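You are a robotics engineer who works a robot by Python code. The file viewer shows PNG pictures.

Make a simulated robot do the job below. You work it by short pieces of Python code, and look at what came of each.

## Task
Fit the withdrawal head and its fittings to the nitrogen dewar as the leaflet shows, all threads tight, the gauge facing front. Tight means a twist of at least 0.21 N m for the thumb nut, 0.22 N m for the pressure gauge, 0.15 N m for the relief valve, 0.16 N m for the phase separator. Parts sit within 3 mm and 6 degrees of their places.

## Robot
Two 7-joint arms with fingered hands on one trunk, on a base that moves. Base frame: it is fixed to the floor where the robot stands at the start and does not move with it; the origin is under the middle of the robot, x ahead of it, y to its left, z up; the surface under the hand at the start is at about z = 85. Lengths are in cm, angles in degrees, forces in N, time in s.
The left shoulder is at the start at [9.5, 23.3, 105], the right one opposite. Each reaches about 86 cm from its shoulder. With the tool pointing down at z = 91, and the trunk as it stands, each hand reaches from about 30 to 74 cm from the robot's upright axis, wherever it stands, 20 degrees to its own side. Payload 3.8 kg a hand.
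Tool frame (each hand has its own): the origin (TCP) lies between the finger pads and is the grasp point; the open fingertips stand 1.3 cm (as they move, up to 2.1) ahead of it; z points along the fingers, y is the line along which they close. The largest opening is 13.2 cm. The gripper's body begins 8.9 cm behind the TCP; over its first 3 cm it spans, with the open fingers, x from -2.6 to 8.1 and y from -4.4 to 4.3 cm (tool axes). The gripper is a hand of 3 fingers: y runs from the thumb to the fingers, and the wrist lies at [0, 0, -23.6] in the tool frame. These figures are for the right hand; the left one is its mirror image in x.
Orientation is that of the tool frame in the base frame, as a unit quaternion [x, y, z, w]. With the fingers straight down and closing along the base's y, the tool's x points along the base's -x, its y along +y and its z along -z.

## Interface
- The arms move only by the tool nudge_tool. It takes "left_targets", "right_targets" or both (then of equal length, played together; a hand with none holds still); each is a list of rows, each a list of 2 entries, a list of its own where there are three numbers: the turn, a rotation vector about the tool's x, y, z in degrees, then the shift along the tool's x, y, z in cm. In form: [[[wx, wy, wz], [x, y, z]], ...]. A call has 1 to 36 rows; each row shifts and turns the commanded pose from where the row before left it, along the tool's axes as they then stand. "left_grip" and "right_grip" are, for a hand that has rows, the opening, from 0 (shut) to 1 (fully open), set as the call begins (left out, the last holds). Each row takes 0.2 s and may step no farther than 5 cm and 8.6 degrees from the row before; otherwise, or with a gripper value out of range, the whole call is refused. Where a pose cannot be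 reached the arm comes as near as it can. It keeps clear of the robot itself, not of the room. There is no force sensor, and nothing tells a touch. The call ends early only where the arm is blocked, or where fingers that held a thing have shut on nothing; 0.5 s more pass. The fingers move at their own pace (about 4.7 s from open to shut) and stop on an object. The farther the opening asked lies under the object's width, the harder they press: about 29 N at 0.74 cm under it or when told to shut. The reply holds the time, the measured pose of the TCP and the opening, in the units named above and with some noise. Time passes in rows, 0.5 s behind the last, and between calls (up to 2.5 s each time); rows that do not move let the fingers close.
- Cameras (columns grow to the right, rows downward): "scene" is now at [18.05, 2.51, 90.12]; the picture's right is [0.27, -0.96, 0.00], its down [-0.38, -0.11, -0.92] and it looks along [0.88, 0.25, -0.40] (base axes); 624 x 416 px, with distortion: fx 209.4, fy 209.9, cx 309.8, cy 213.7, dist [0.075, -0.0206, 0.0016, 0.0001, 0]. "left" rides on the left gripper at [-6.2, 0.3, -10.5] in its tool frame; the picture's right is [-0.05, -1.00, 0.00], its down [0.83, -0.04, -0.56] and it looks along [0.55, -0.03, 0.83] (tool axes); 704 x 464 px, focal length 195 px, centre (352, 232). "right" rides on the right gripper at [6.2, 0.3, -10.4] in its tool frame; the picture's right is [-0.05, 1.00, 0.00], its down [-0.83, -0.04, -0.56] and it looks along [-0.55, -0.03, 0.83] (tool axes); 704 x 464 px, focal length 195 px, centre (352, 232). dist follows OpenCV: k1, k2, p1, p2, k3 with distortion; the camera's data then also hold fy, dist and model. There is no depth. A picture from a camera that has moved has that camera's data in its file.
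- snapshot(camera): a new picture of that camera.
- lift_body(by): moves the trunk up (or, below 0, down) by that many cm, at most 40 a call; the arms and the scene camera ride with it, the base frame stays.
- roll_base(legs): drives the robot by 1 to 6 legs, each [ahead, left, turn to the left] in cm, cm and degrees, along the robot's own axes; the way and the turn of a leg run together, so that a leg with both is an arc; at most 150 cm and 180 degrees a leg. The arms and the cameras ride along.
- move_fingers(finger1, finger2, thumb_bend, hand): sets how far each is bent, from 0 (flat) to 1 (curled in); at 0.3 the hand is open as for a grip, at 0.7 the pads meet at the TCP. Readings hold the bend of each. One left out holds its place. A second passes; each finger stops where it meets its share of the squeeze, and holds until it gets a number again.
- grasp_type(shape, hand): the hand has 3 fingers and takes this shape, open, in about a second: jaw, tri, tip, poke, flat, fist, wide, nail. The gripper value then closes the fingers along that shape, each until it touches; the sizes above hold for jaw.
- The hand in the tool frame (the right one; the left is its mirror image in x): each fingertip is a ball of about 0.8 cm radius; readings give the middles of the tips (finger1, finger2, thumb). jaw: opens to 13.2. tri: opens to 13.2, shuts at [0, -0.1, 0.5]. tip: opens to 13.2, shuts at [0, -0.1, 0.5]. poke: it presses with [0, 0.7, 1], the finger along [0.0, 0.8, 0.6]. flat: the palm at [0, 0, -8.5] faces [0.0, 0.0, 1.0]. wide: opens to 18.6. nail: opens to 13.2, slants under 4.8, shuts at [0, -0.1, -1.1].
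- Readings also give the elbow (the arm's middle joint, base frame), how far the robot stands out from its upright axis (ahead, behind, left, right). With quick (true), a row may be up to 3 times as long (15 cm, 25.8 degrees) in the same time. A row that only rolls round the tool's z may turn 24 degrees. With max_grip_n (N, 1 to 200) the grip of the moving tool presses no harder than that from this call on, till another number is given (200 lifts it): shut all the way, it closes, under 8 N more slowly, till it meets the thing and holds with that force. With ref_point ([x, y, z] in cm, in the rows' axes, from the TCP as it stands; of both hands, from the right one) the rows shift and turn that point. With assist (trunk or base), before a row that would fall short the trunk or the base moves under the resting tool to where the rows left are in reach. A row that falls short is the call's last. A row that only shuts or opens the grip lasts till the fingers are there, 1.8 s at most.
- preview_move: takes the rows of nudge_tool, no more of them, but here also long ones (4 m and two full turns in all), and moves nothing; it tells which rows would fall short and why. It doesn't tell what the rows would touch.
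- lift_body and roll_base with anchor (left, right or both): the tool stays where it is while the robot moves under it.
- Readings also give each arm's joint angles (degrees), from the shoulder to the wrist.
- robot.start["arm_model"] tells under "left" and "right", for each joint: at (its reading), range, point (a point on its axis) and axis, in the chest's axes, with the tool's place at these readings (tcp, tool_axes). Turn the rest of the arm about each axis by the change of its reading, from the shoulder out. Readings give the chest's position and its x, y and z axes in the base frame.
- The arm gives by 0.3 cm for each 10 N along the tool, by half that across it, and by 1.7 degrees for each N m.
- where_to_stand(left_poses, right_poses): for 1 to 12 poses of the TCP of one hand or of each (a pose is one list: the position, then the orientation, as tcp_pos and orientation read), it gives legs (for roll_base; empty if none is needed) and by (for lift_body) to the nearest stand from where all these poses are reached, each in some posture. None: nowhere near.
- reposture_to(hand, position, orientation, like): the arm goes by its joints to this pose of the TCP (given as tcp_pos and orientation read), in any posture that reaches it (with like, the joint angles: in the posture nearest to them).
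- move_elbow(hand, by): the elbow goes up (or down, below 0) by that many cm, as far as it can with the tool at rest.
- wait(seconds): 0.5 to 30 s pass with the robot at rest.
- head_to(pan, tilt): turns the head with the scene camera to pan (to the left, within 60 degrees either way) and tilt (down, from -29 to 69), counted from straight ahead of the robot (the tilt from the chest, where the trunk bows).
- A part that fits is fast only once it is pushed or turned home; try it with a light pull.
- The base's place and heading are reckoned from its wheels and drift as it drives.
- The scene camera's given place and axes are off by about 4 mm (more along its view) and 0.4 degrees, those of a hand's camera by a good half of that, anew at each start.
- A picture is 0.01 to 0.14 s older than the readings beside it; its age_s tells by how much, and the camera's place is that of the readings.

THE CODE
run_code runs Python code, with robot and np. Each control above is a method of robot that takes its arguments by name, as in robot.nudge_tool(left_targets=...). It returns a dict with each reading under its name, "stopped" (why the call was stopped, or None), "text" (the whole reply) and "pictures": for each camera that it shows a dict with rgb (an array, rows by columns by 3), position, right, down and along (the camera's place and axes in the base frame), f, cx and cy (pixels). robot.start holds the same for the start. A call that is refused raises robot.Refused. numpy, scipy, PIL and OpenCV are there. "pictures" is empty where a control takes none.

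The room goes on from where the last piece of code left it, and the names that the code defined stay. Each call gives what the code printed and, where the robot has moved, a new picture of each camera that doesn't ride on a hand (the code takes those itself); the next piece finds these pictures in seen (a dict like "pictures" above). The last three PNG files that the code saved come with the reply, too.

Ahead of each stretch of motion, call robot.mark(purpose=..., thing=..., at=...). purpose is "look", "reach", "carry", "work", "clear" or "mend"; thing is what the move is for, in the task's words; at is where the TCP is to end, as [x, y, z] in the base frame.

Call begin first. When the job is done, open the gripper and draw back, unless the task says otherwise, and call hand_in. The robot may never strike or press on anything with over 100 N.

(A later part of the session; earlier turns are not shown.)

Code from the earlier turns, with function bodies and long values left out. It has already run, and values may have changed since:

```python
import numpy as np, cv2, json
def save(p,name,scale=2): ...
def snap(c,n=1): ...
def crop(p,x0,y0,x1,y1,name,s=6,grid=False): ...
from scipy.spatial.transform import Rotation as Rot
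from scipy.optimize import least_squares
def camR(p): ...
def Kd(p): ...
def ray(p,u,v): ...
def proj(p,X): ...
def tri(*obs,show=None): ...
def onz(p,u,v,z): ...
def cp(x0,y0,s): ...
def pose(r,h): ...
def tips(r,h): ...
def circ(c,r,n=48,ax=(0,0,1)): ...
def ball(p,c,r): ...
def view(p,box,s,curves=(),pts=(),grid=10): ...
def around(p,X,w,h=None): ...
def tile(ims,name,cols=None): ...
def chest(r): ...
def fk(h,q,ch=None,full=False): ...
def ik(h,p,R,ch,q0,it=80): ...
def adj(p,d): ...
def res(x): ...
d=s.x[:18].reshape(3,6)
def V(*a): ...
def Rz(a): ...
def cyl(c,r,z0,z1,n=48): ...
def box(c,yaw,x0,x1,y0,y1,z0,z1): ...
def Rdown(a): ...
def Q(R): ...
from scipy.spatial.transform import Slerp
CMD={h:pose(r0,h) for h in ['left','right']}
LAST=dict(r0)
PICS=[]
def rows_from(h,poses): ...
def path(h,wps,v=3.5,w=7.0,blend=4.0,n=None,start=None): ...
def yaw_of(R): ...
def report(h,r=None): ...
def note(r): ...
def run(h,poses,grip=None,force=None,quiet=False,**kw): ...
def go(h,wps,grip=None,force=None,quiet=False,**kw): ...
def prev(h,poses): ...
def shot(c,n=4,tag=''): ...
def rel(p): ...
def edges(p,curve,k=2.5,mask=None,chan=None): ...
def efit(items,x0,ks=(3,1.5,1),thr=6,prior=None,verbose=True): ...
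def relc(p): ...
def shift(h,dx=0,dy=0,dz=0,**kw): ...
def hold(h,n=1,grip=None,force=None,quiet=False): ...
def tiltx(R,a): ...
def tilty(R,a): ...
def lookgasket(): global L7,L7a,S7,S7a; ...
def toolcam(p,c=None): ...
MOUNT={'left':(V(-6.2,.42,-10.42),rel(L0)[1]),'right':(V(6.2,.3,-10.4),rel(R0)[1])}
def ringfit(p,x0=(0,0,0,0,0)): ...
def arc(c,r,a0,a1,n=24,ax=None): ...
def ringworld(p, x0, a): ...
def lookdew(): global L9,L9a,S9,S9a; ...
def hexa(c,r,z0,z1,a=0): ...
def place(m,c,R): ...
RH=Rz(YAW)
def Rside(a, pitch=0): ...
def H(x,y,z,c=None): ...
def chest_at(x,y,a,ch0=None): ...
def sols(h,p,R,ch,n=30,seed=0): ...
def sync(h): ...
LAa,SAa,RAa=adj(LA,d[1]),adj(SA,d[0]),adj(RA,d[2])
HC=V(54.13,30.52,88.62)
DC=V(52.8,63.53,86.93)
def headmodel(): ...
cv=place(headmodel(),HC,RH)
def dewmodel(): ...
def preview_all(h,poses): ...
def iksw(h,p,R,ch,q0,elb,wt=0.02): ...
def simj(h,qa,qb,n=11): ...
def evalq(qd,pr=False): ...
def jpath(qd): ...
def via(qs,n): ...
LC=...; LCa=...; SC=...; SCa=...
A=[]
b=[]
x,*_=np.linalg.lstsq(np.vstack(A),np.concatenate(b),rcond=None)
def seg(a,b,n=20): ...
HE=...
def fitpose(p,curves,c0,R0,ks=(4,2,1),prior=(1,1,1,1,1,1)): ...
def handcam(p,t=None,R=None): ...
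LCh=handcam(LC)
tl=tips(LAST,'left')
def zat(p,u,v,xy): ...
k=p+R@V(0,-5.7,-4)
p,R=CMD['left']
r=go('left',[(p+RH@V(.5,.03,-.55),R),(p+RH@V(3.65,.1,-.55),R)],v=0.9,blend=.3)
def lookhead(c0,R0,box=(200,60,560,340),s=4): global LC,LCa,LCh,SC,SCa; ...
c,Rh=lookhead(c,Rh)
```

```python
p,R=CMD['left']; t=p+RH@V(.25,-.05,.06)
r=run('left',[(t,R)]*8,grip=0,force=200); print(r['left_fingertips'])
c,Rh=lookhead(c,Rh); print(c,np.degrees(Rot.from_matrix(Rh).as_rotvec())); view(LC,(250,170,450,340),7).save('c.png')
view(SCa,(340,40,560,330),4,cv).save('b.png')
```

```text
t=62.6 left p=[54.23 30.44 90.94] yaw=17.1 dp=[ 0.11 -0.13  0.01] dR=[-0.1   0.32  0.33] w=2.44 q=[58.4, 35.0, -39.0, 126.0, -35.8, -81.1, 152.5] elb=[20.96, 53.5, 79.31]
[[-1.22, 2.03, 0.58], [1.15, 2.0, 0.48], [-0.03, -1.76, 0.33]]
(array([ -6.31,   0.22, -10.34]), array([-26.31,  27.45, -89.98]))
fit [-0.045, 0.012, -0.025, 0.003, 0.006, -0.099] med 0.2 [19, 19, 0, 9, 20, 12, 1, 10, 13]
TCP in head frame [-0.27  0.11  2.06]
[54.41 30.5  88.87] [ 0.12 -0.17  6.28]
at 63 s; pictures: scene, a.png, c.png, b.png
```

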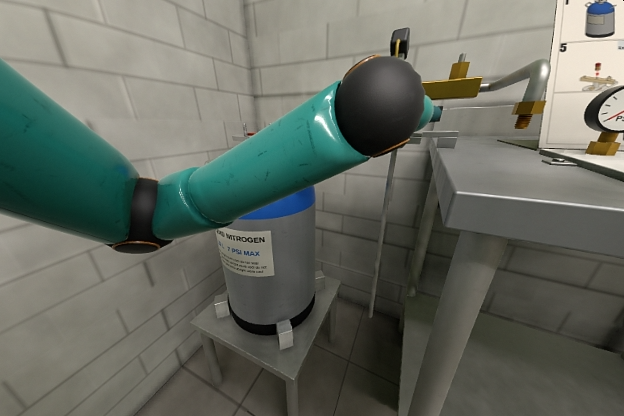

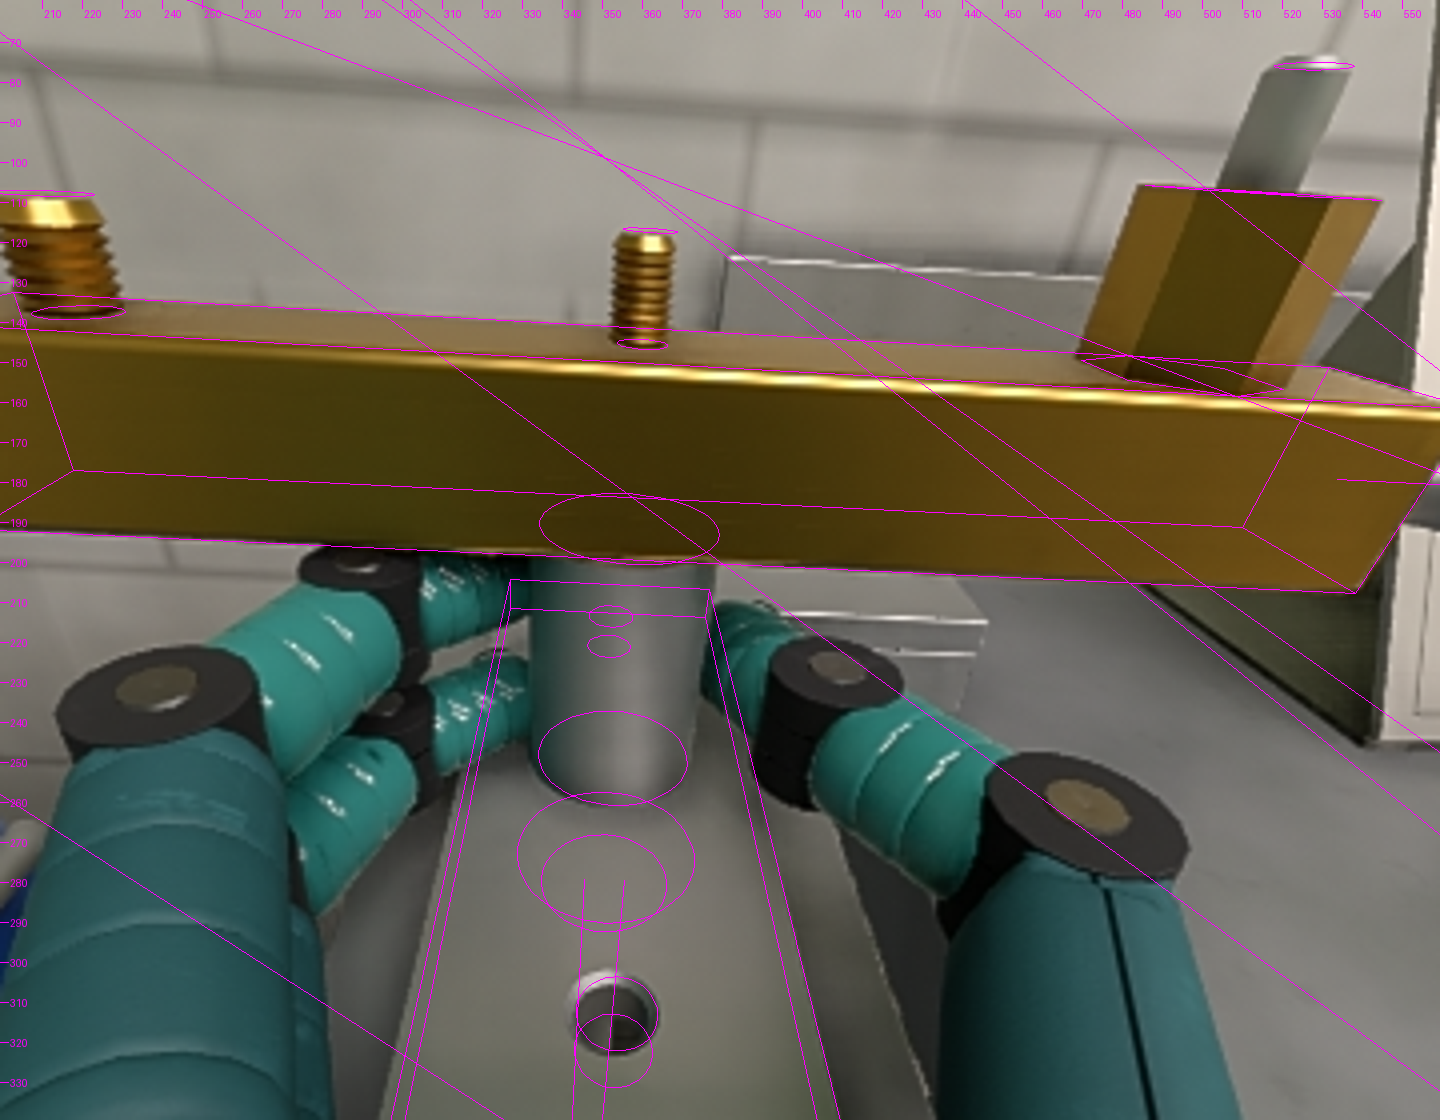

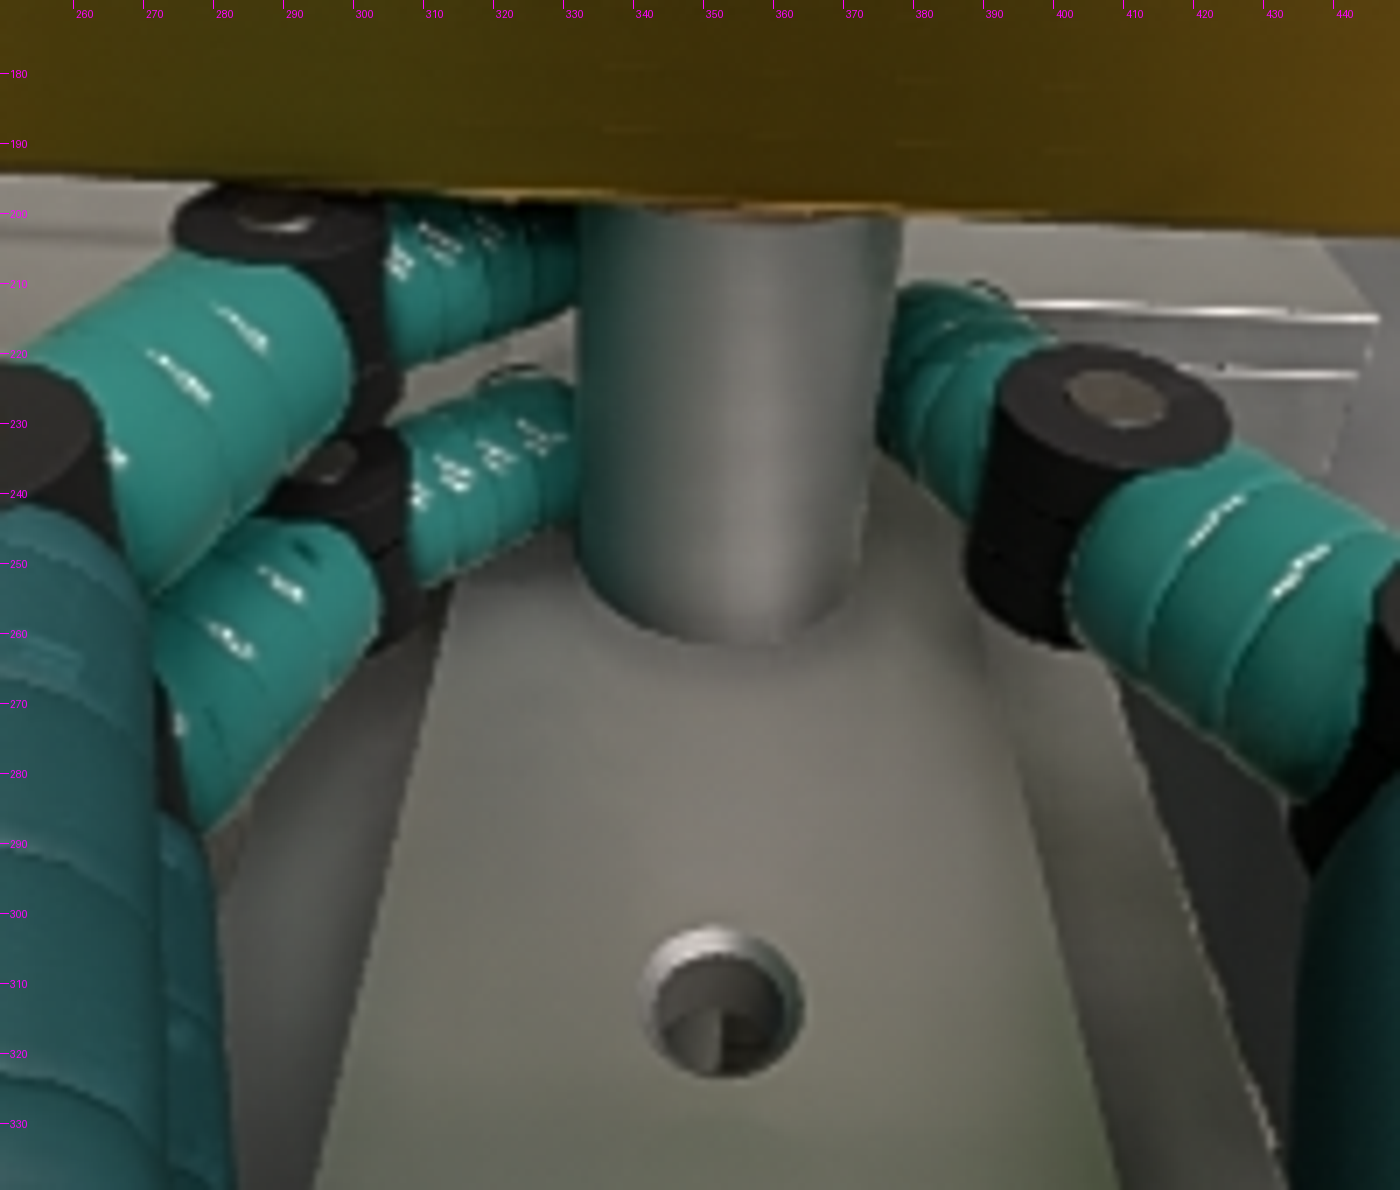

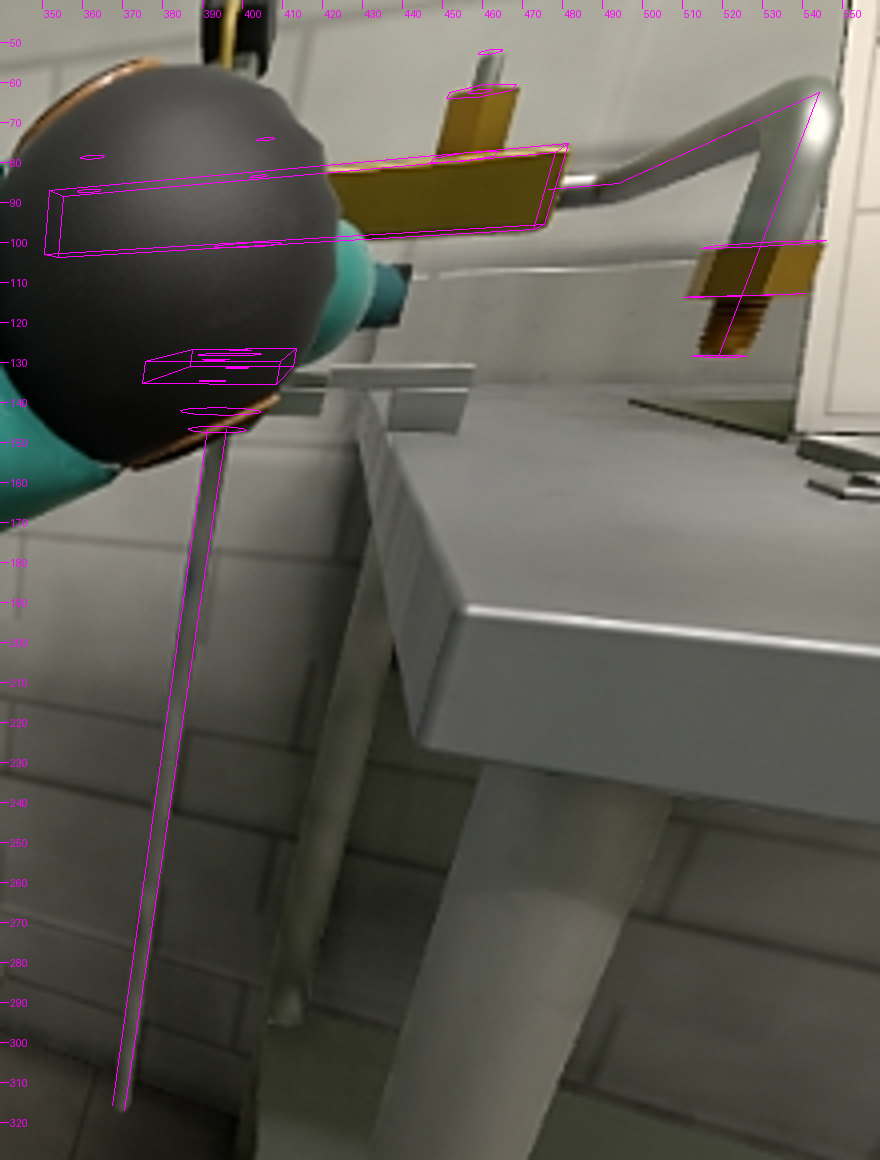

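```python
LG0=LC; SG0=SC; cG0,RG0=c,Rh; CG0=CMD['left']
robot.mark(purpose='carry',thing='withdrawal head',at=H(-.3,0,3.3,DC).tolist())
r=shift('left',dz=1.5,v=0.5); print(r['left_fingertips'])
def hm_near(): return headmodel()[:-5]
_hm=headmodel
c,Rh=lookhead(c+V(0,0,1.5),Rh); print(c,np.degrees(Rot.from_matrix(Rh).as_rotvec())); view(LC,(250,170,450,340),7).save('c.png')
view(SCa,(340,40,560,330),4,[k+V(0,0,1.4) for k in cv]).save('b.png')
```

```text
t=63.9 left p=[54.24 30.31 92.51] yaw=36.5 dp=[ 0.12 -0.26  0.08] dR=[-0.17  0.23 -0.08] w=2.42 q=[59.9, 35.4, -38.4, 127.4, -34.0, -82.6, 151.2] elb=[21.73, 53.56, 79.93]
[[-1.19, 1.9, 0.47], [1.15, 2.0, 0.48], [-0.03, -1.76, 0.33]]
(array([ -6.2 ,   0.31, -10.46]), array([-25.99,  27.57, -90.15]))
fit [-0.044, 0.235, -0.102, 2.587, -2.882, 1.291] med 0.23 [18, 3, 8, 0, 19, 7, 6, 5, 11]
TCP in head frame [-0.14 -0.04  2.18]
[54.37 30.73 90.27] [ 2.55 -3.19  7.57]
at 64 s; pictures: scene, a.png, c.png, b.png
```

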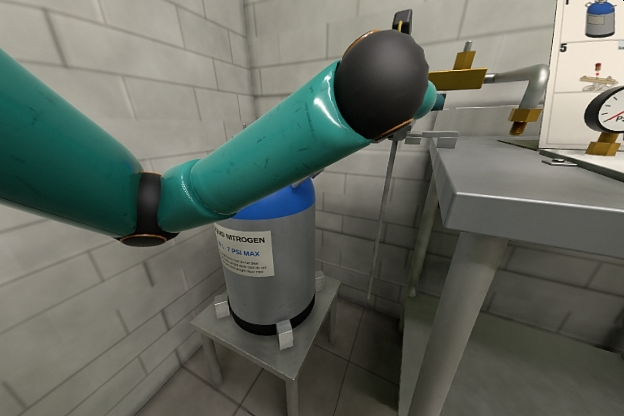

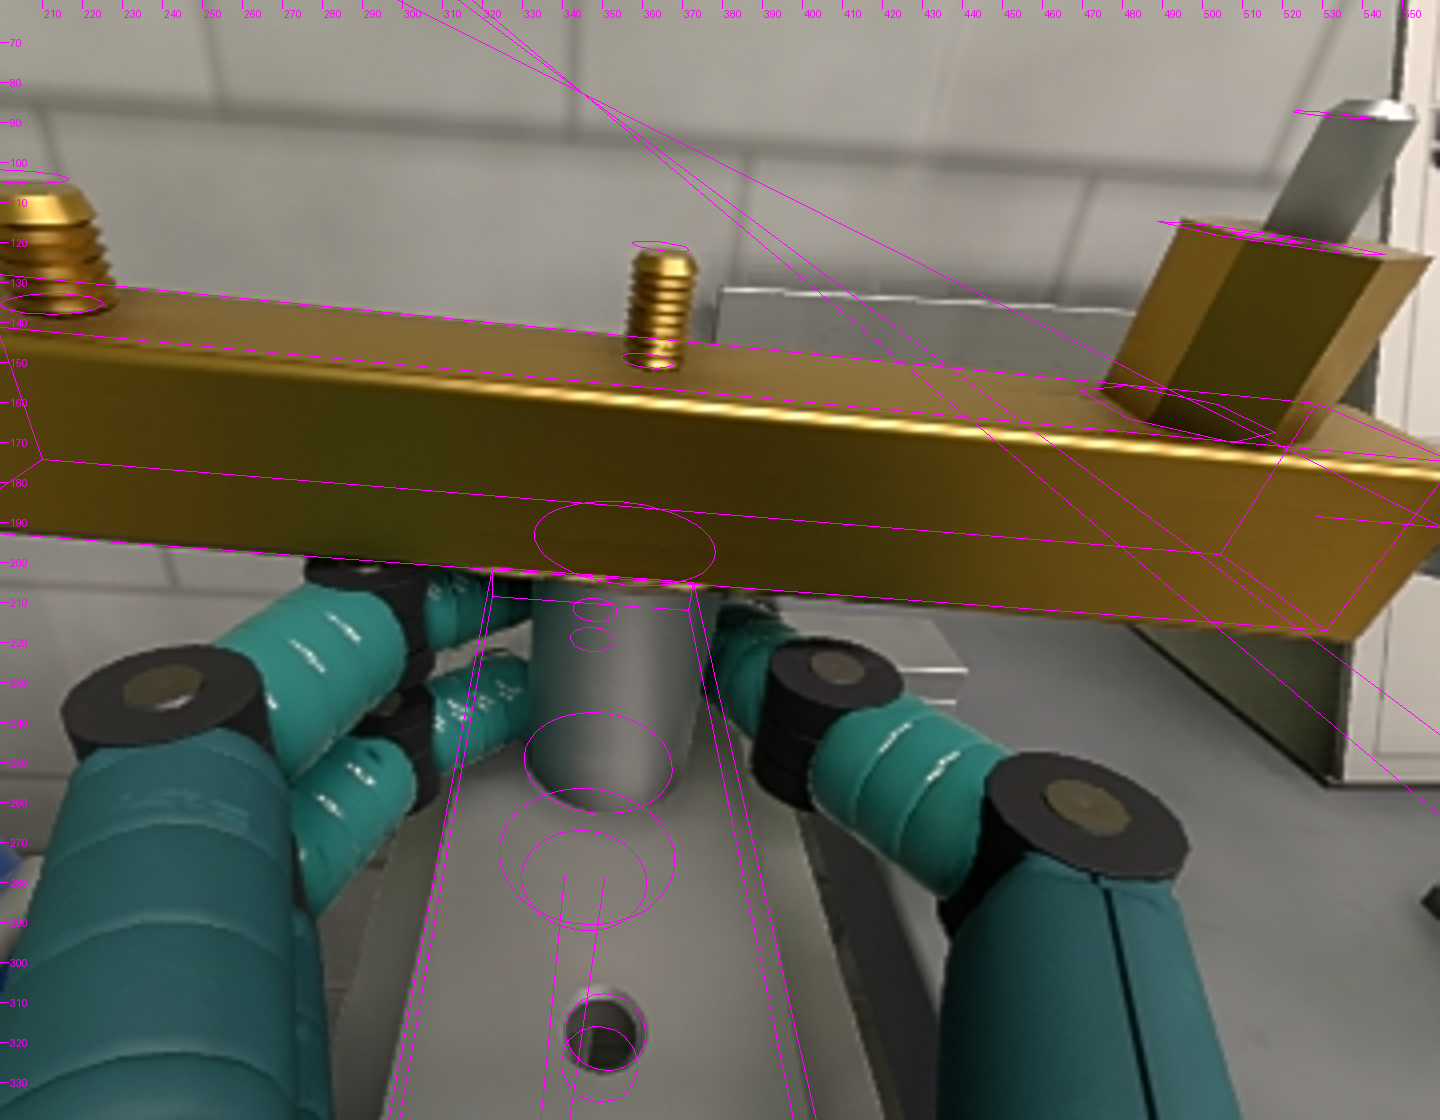

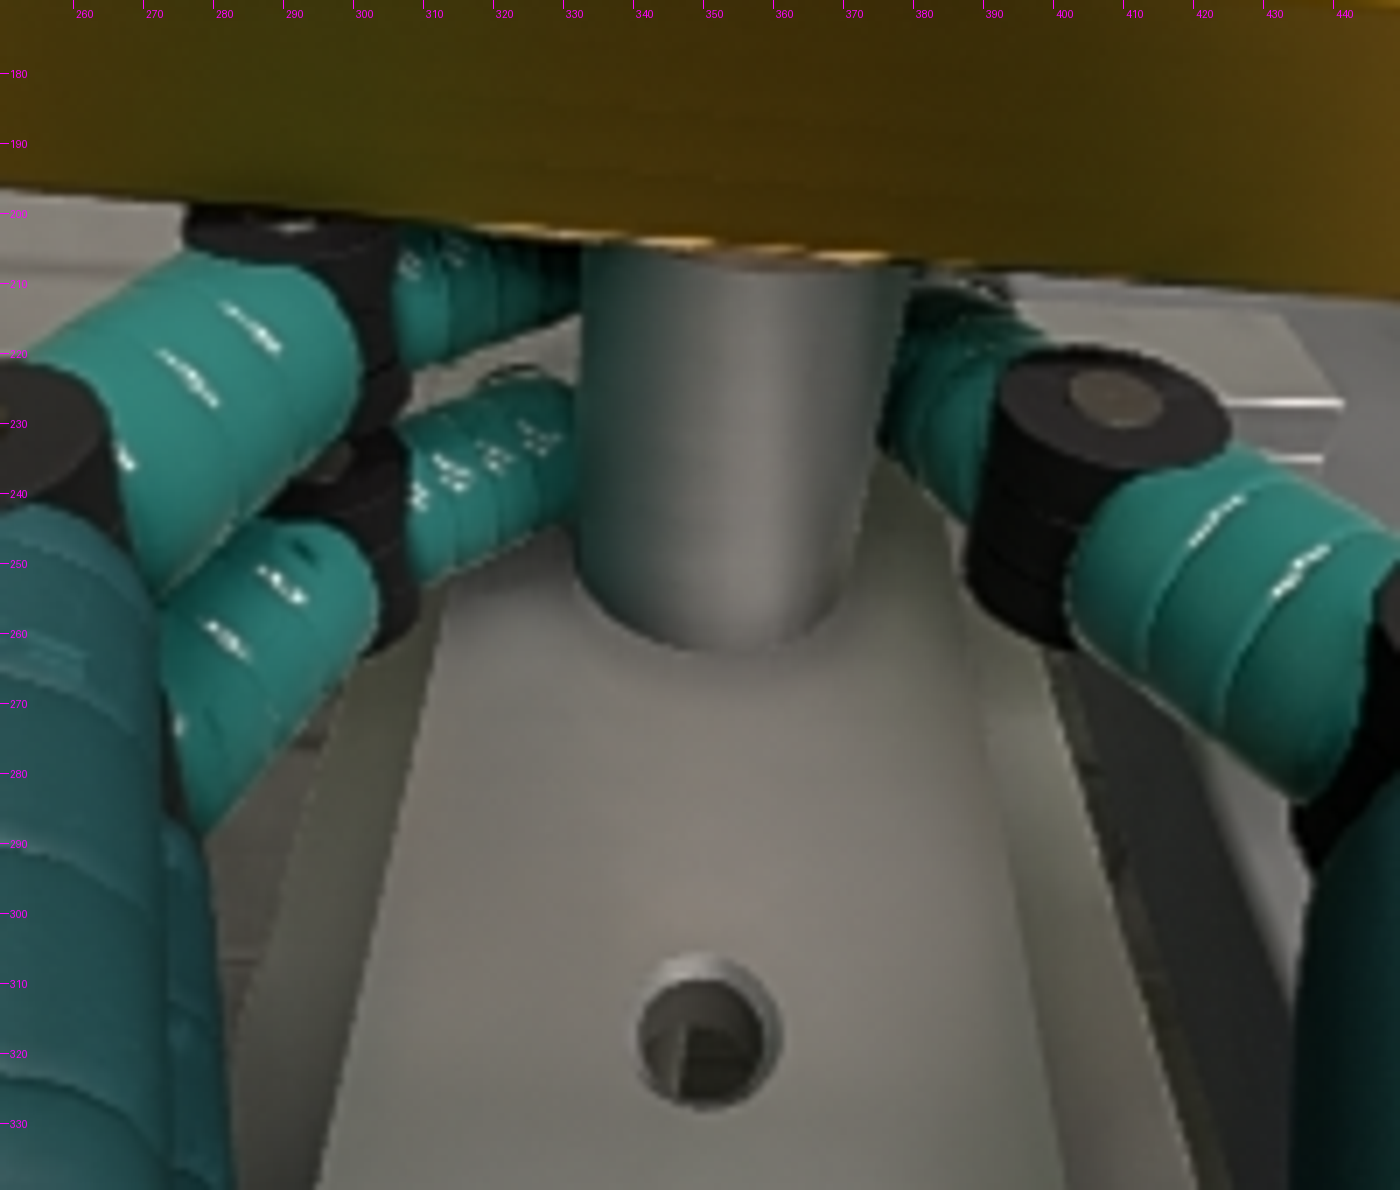

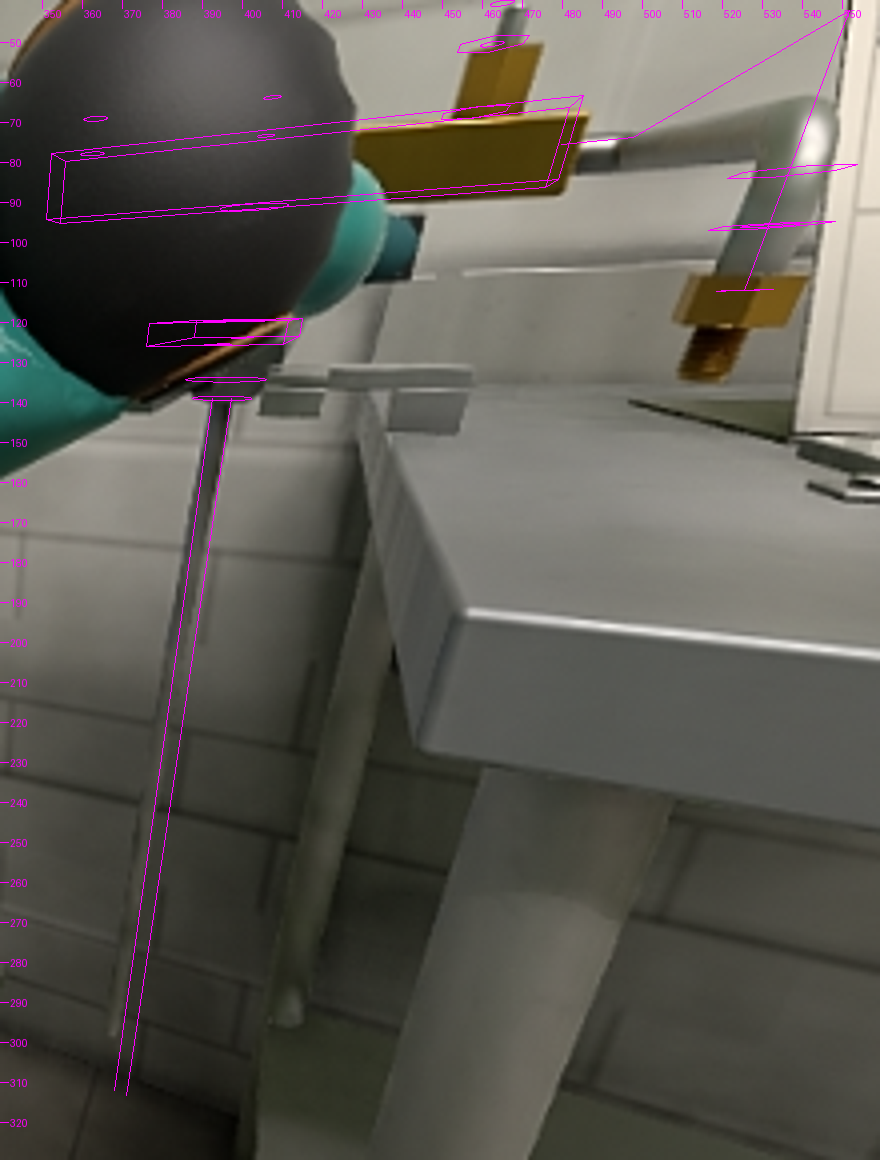

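```python
def track(pa,uva,pb,guess,w=8,sr=14):
    S=4; A=cv2.getRectSubPix(pa['rgb'],(2*w+1,2*w+1),(float(uva[0]),float(uva[1]))).astype(np.float32)
    g=np.round(guess); B=cv2.getRectSubPix(pb['rgb'],(2*(w+sr)+1,2*(w+sr)+1),(float(g[0]),float(g[1]))).astype(np.float32)
    A=cv2.resize(A,None,fx=S,fy=S,interpolation=cv2.INTER_CUBIC); B=cv2.resize(B,None,fx=S,fy=S,interpolation=cv2.INTER_CUBIC)
    m=cv2.matchTemplate(B,A,cv2.TM_CCOEFF_NORMED); _,sc,_,l=cv2.minMaxLoc(m); return g+np.array(l)/S-sr,sc
LG0h=handcam(LG0); SG0a=adj(SG0,d[0])
FL=[V(0,0,7.7),V(0,-7,9.6),V(0,7,7.6),V(-5,0,-.1),V(-1.15,-9.95,4.25),V(-1.15,8.5,4.25),V(-1.15,-9.95,6.7),V(-1.15,8.5,6.7)]
def headpose(Lp,c0,R0,sr=12):
    ph=handcam(Lp); obs=[]
    for f in FL:
        uv,sc=track(LG0,proj(LG0h,cG0+RG0@f)[0],Lp,proj(ph,c0+R0@f)[0],w=11,sr=sr)
        if sc>0.6: obs.append((f,uv))
    Rr=lambda x:Rot.from_rotvec(np.radians(x[3:])).as_matrix()@RG0
    s=least_squares(lambda x:np.concatenate([proj(ph,x[:3]+Rr(x)@f)[0]-uv for f,uv in obs]),np.r_[c0,0,0,0],loss='soft_l1',f_scale=.5)
    print('head',s.x[:3],'turn since rack',s.x[3:],'n',len(obs),'res',np.round(np.abs(s.fun).max(),1)); return s.x[:3],Rr(s.x)
c,Rh=headpose(LC,c,Rh)
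Ln=shot('left'); c,Rh=headpose(Ln,c,Rh)
Sn=adj(shot('scene'),d[0])
dR=Rh@RG0.T; view(Sn,(340,40,560,330),4,place(headmodel(),HC+c-cG0,dR@RH)).save('b.png')
```

```text
head [54.54 30.58 90.25] turn since rack [ 2.51 -5.32 -0.67] n 8 res 9.6
head [54.53 30.58 90.25] turn since rack [ 2.49 -5.24 -0.67] n 8 res 12.3
at 64 s; pictures: b.png
```

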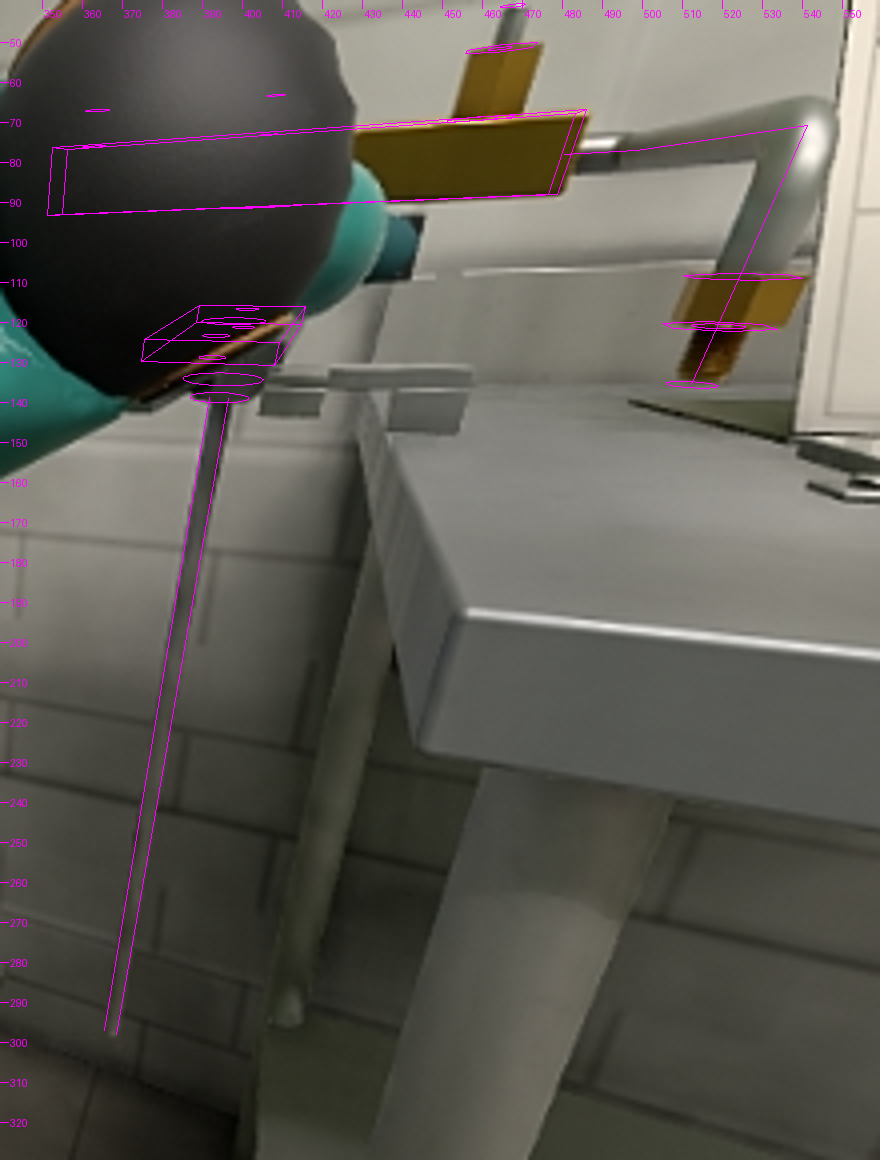

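```python
def about(pose_,piv,Rc,dp=(0,0,0)): return (piv+Rc@(pose_[0]-piv)+np.array(dp,float), Rc@pose_[1])
Rc=RG0@Rh.T
t=about(CMD['left'],c,Rc,(cG0[0]-c[0],cG0[1]-c[1],7))
r=go('left',[t],v=1.3); print(r['left_fingertips'])
Ln=shot('left'); c,Rh=headpose(Ln,cG0+V(0,0,8.4),RG0)
def sceneview(box,s):
    global Sn
    Sn=adj(shot('scene'),d[0]); view(Sn,box,s,place(headmodel(),HC+c-cG0,Rh@RG0.T@RH)).save('b.png')
sceneview((300,0,600,330),4); view(Ln,(150,50,600,380),3).save('a.png')
```

```text
t=66.0 left p=[54.32 30.24 99.34] yaw=25.5 dp=[ 0.12 -0.34 -0.12] dR=[-0.06  0.15 -0.25] w=2.42 q=[70.4, 32.6, -30.3, 131.0, -19.9, -95.1, 141.1] elb=[26.61, 50.77, 83.25]
[[-1.15, 1.85, 0.4], [1.15, 2.0, 0.48], [-0.03, -1.76, 0.33]]
head [54.46 30.59 97.2 ] turn since rack [ 2.08 -2.49 -0.52] n 7 res 1.9
at 66 s; pictures: scene, b.png, a.png
```

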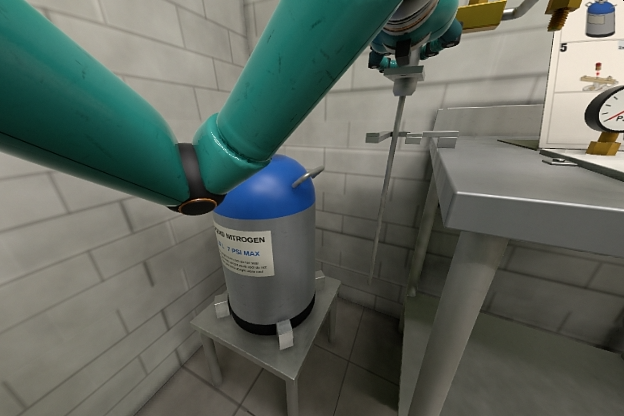

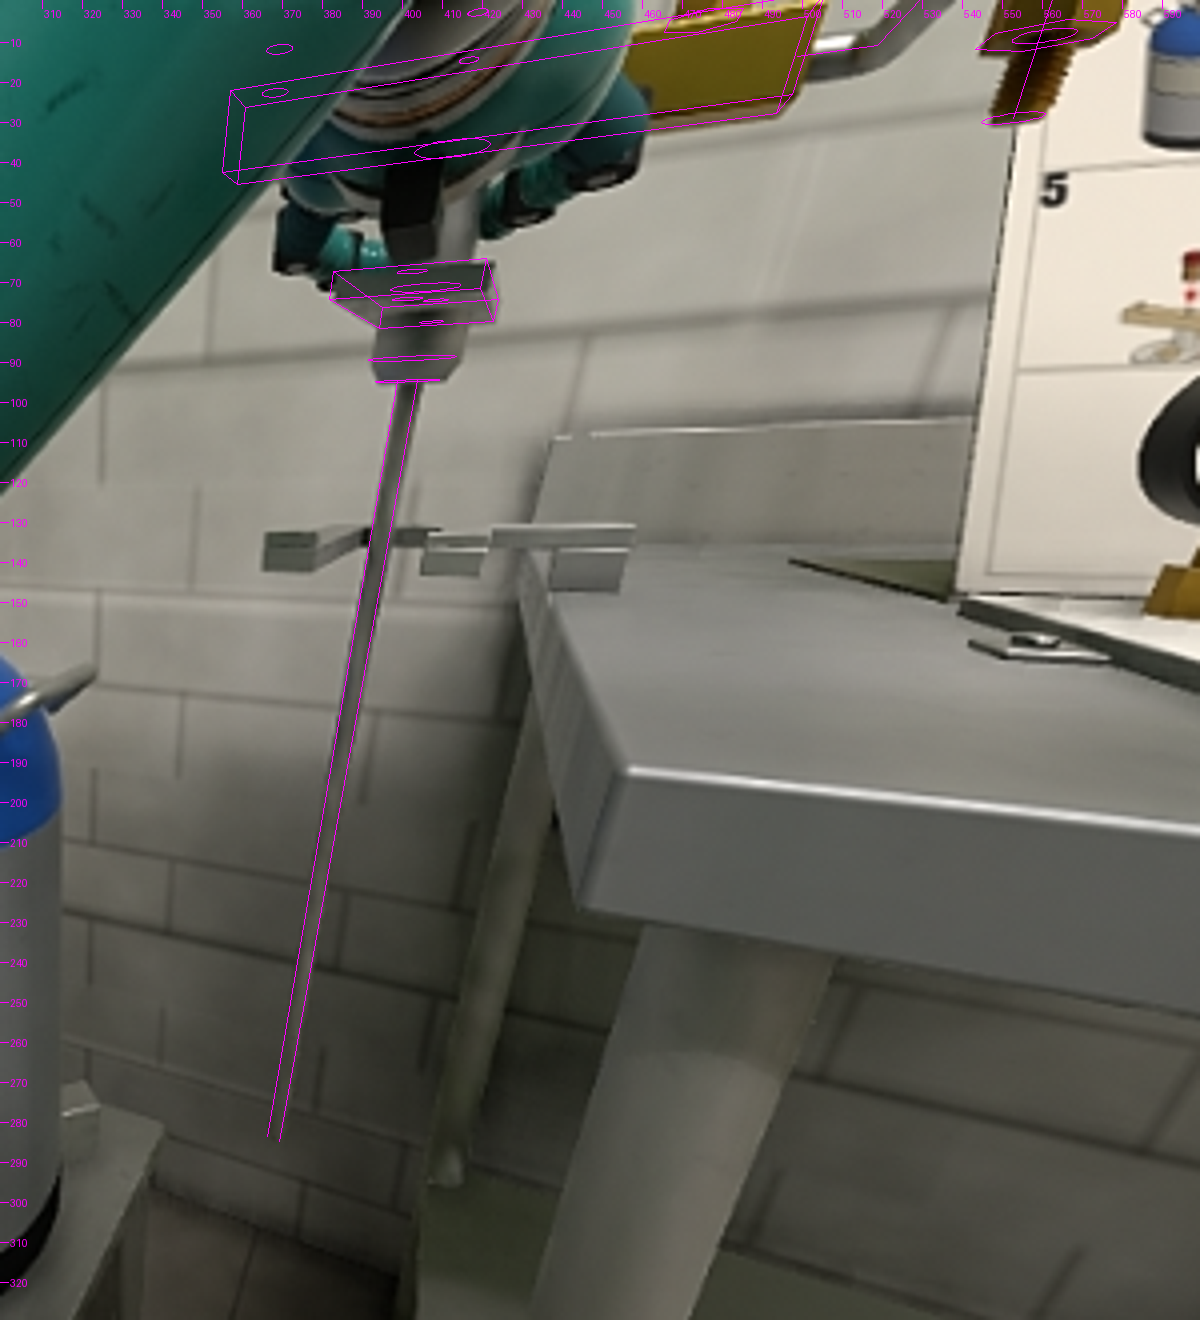

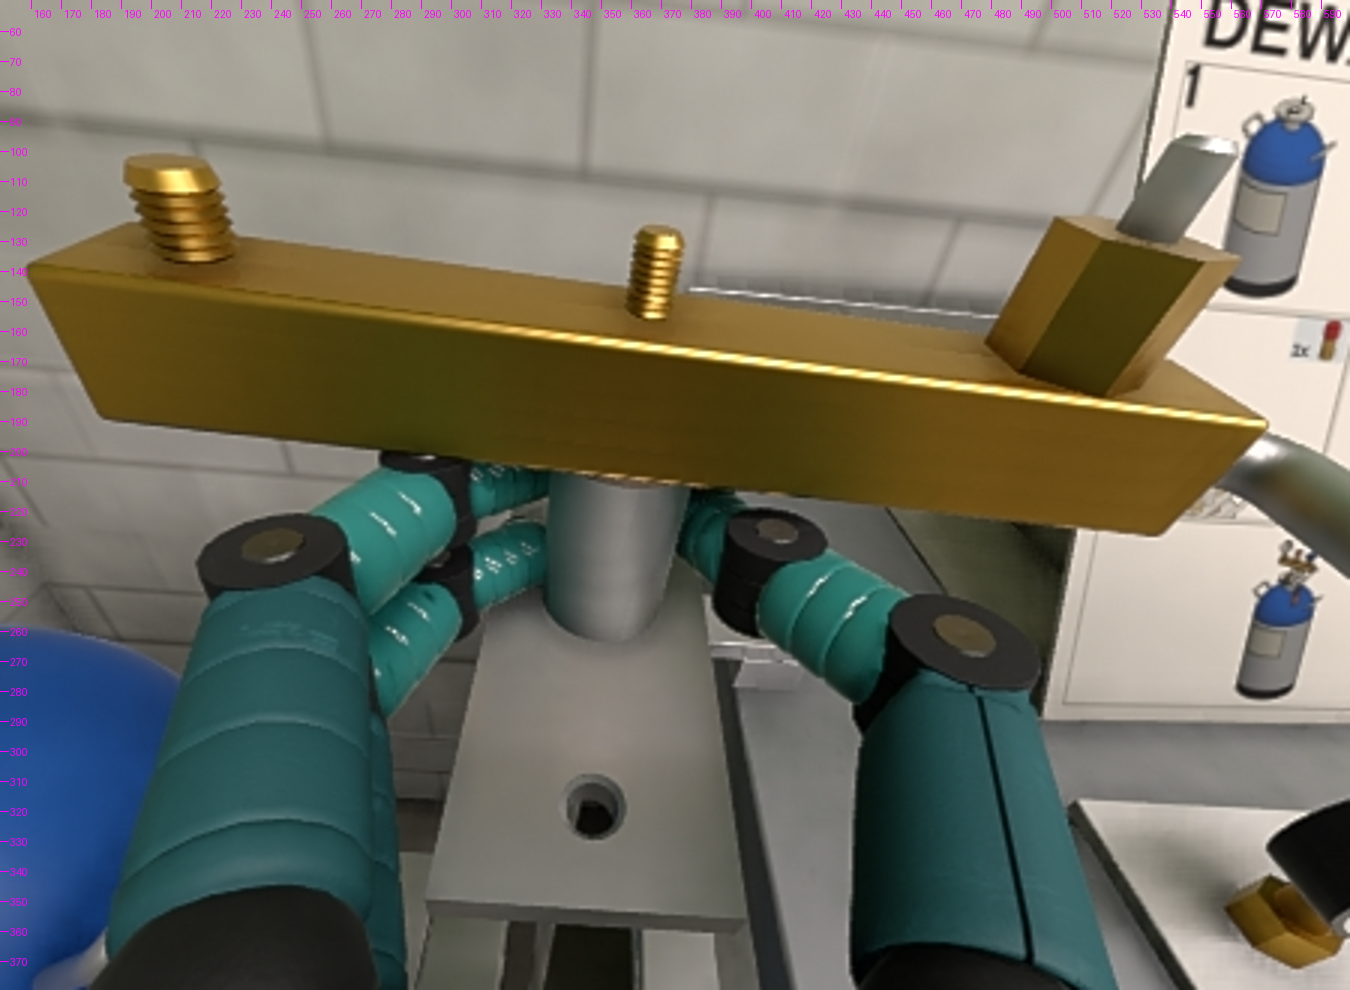

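```python
r=shift('left',dz=8,v=1.5); print(r['left_fingertips'])
Ln=shot('left'); c,Rh=headpose(Ln,c+V(0,0,8),Rh,sr=8)
sceneview((300,0,600,330),4); view(Ln,(150,50,600,380),3).save('a.png')
```

```text
t=68.5 left p=[ 54.29  30.61 107.41] yaw=25.5 dp=[ 0.09  0.03 -0.05] dR=[-0.06  0.15 -0.25] w=2.39 q=[81.6, 31.7, -24.3, 130.6, -11.9, -103.4, 134.6] elb=[30.59, 48.79, 87.98]
[[-1.15, 1.85, 0.4], [1.15, 2.0, 0.48], [-0.03, -1.76, 0.33]]
head [ 54.44  30.6  105.18] turn since rack [ 2.27 -2.19 -0.52] n 7 res 2.0
at 69 s; pictures: scene, b.png, a.png
```

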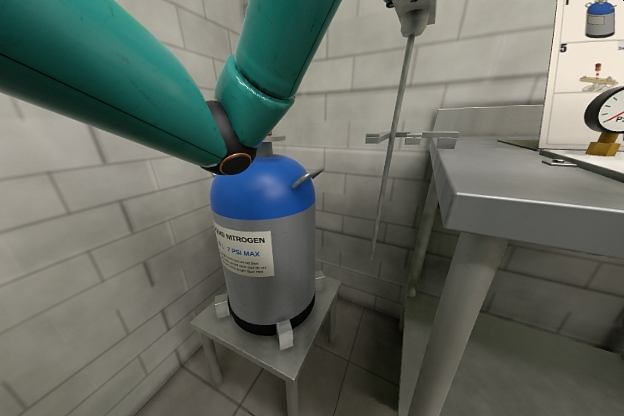

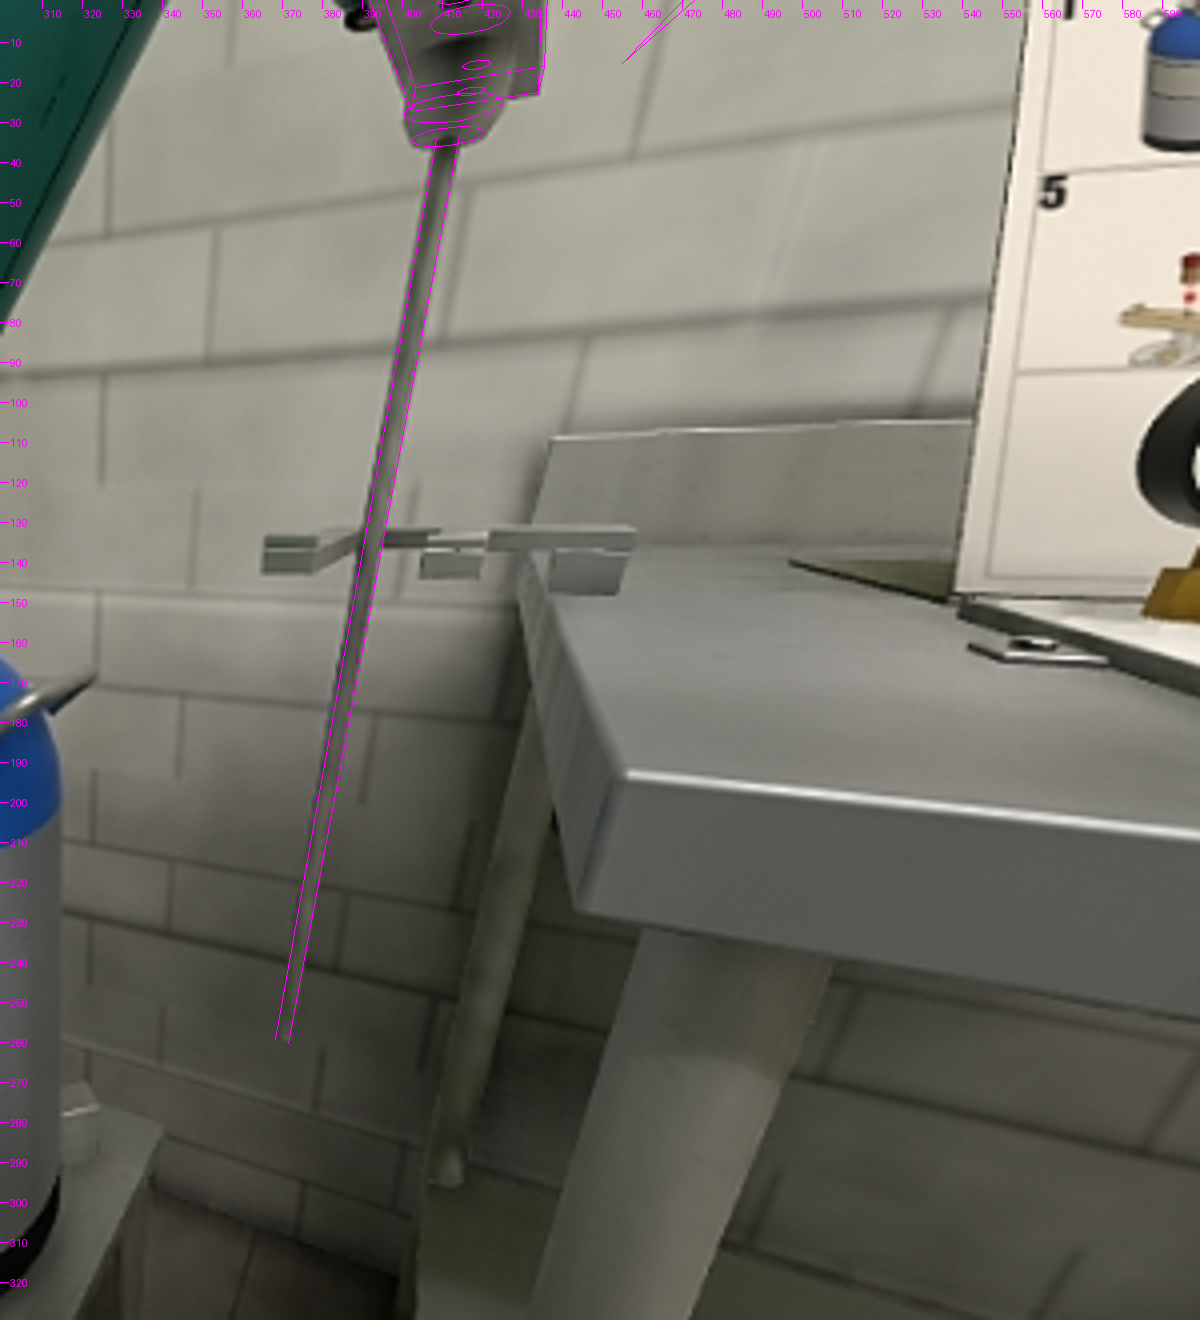

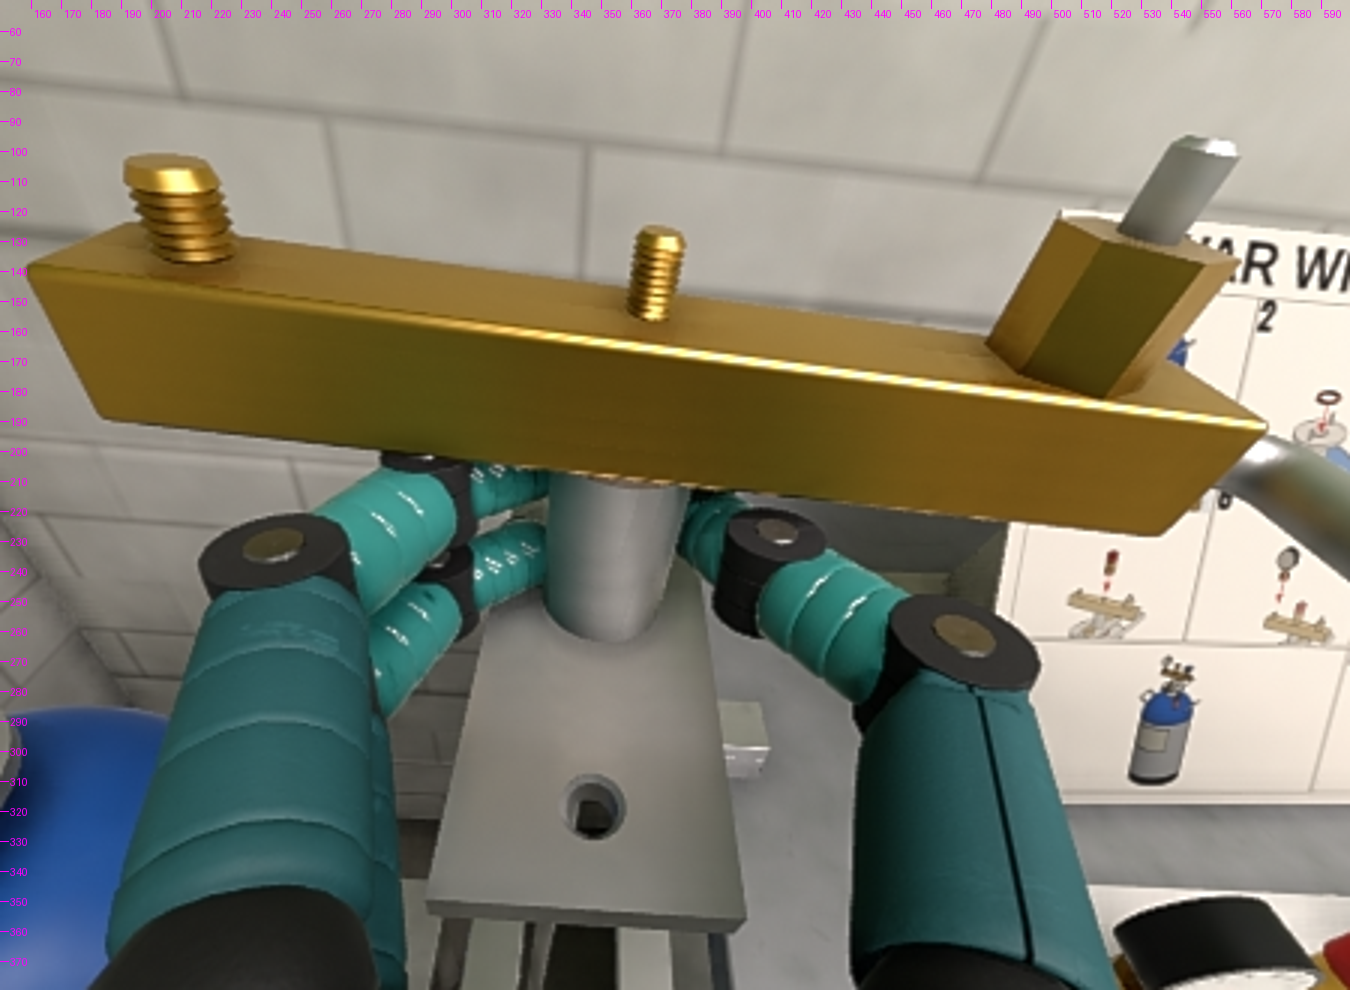

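```python
def smooth(h,t,n):
    p0,R0_=CMD[h]; sl=Slerp([0,1],Rot.from_matrix(np.array([R0_,t[1]]))); u=np.arange(1,n+1)/n; s=np.clip((1-np.cos(np.pi*u))/2,0,1)
    return [(p0+(t[0]-p0)*k,sl(k).as_matrix()) for k in s]
def tipw(): return HC+c-cG0+Rh@RG0.T@V(0,0,-47.3)
tp=tipw(); print(tp)
p,R=CMD['left']; t1=(p+V(-.5,HC[1]+.15-tp[1],90.6-tp[2]),R); t2=(p+V(DC[0],DC[1],90.6)-tp,R); t3=(p+DC+V(0,0,1.25)-(HC+c-cG0),R)
ps=smooth('left',t1,22)
if prev('left',ps+[((t1[0]+t2[0])/2,R),t2]+[(t2[0]*(1-k)+t3[0]*k,R) for k in np.linspace(.1,1,10)]):
    r=run('left',ps); print(r['left_fingertips'])
    Ln=shot('left'); c,Rh=headpose(Ln,c+t1[0]-p,Rh,sr=6); print(tipw())
    sceneview((220,0,480,170),6); Rn=adj(shot('right'),d[2]); view(Rn,(352,150,704,464),4,pts=[tipw()]).save('a.png')
```

```text
[55.97 32.48 57.7 ]
every row is in reach
t=73.3 left p=[ 54.03  28.88 140.37] yaw=25.5 dp=[0.33 0.11 0.01] dR=[-0.06  0.15 -0.25] w=2.39 q=[133.7, 28.4, -13.1, 88.5, 2.7, -110.0, 117.6] elb=[34.18, 39.27, 115.82]
[[-1.15, 1.85, 0.4], [1.15, 2.0, 0.48], [-0.03, -1.76, 0.33]]
head [ 53.93  28.79 138.08] turn since rack [ 2.32 -2.37 -0.35] n 6 res 2.5
[55.61 30.72 90.61]
at 73 s; pictures: scene, b.png, a.png
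```

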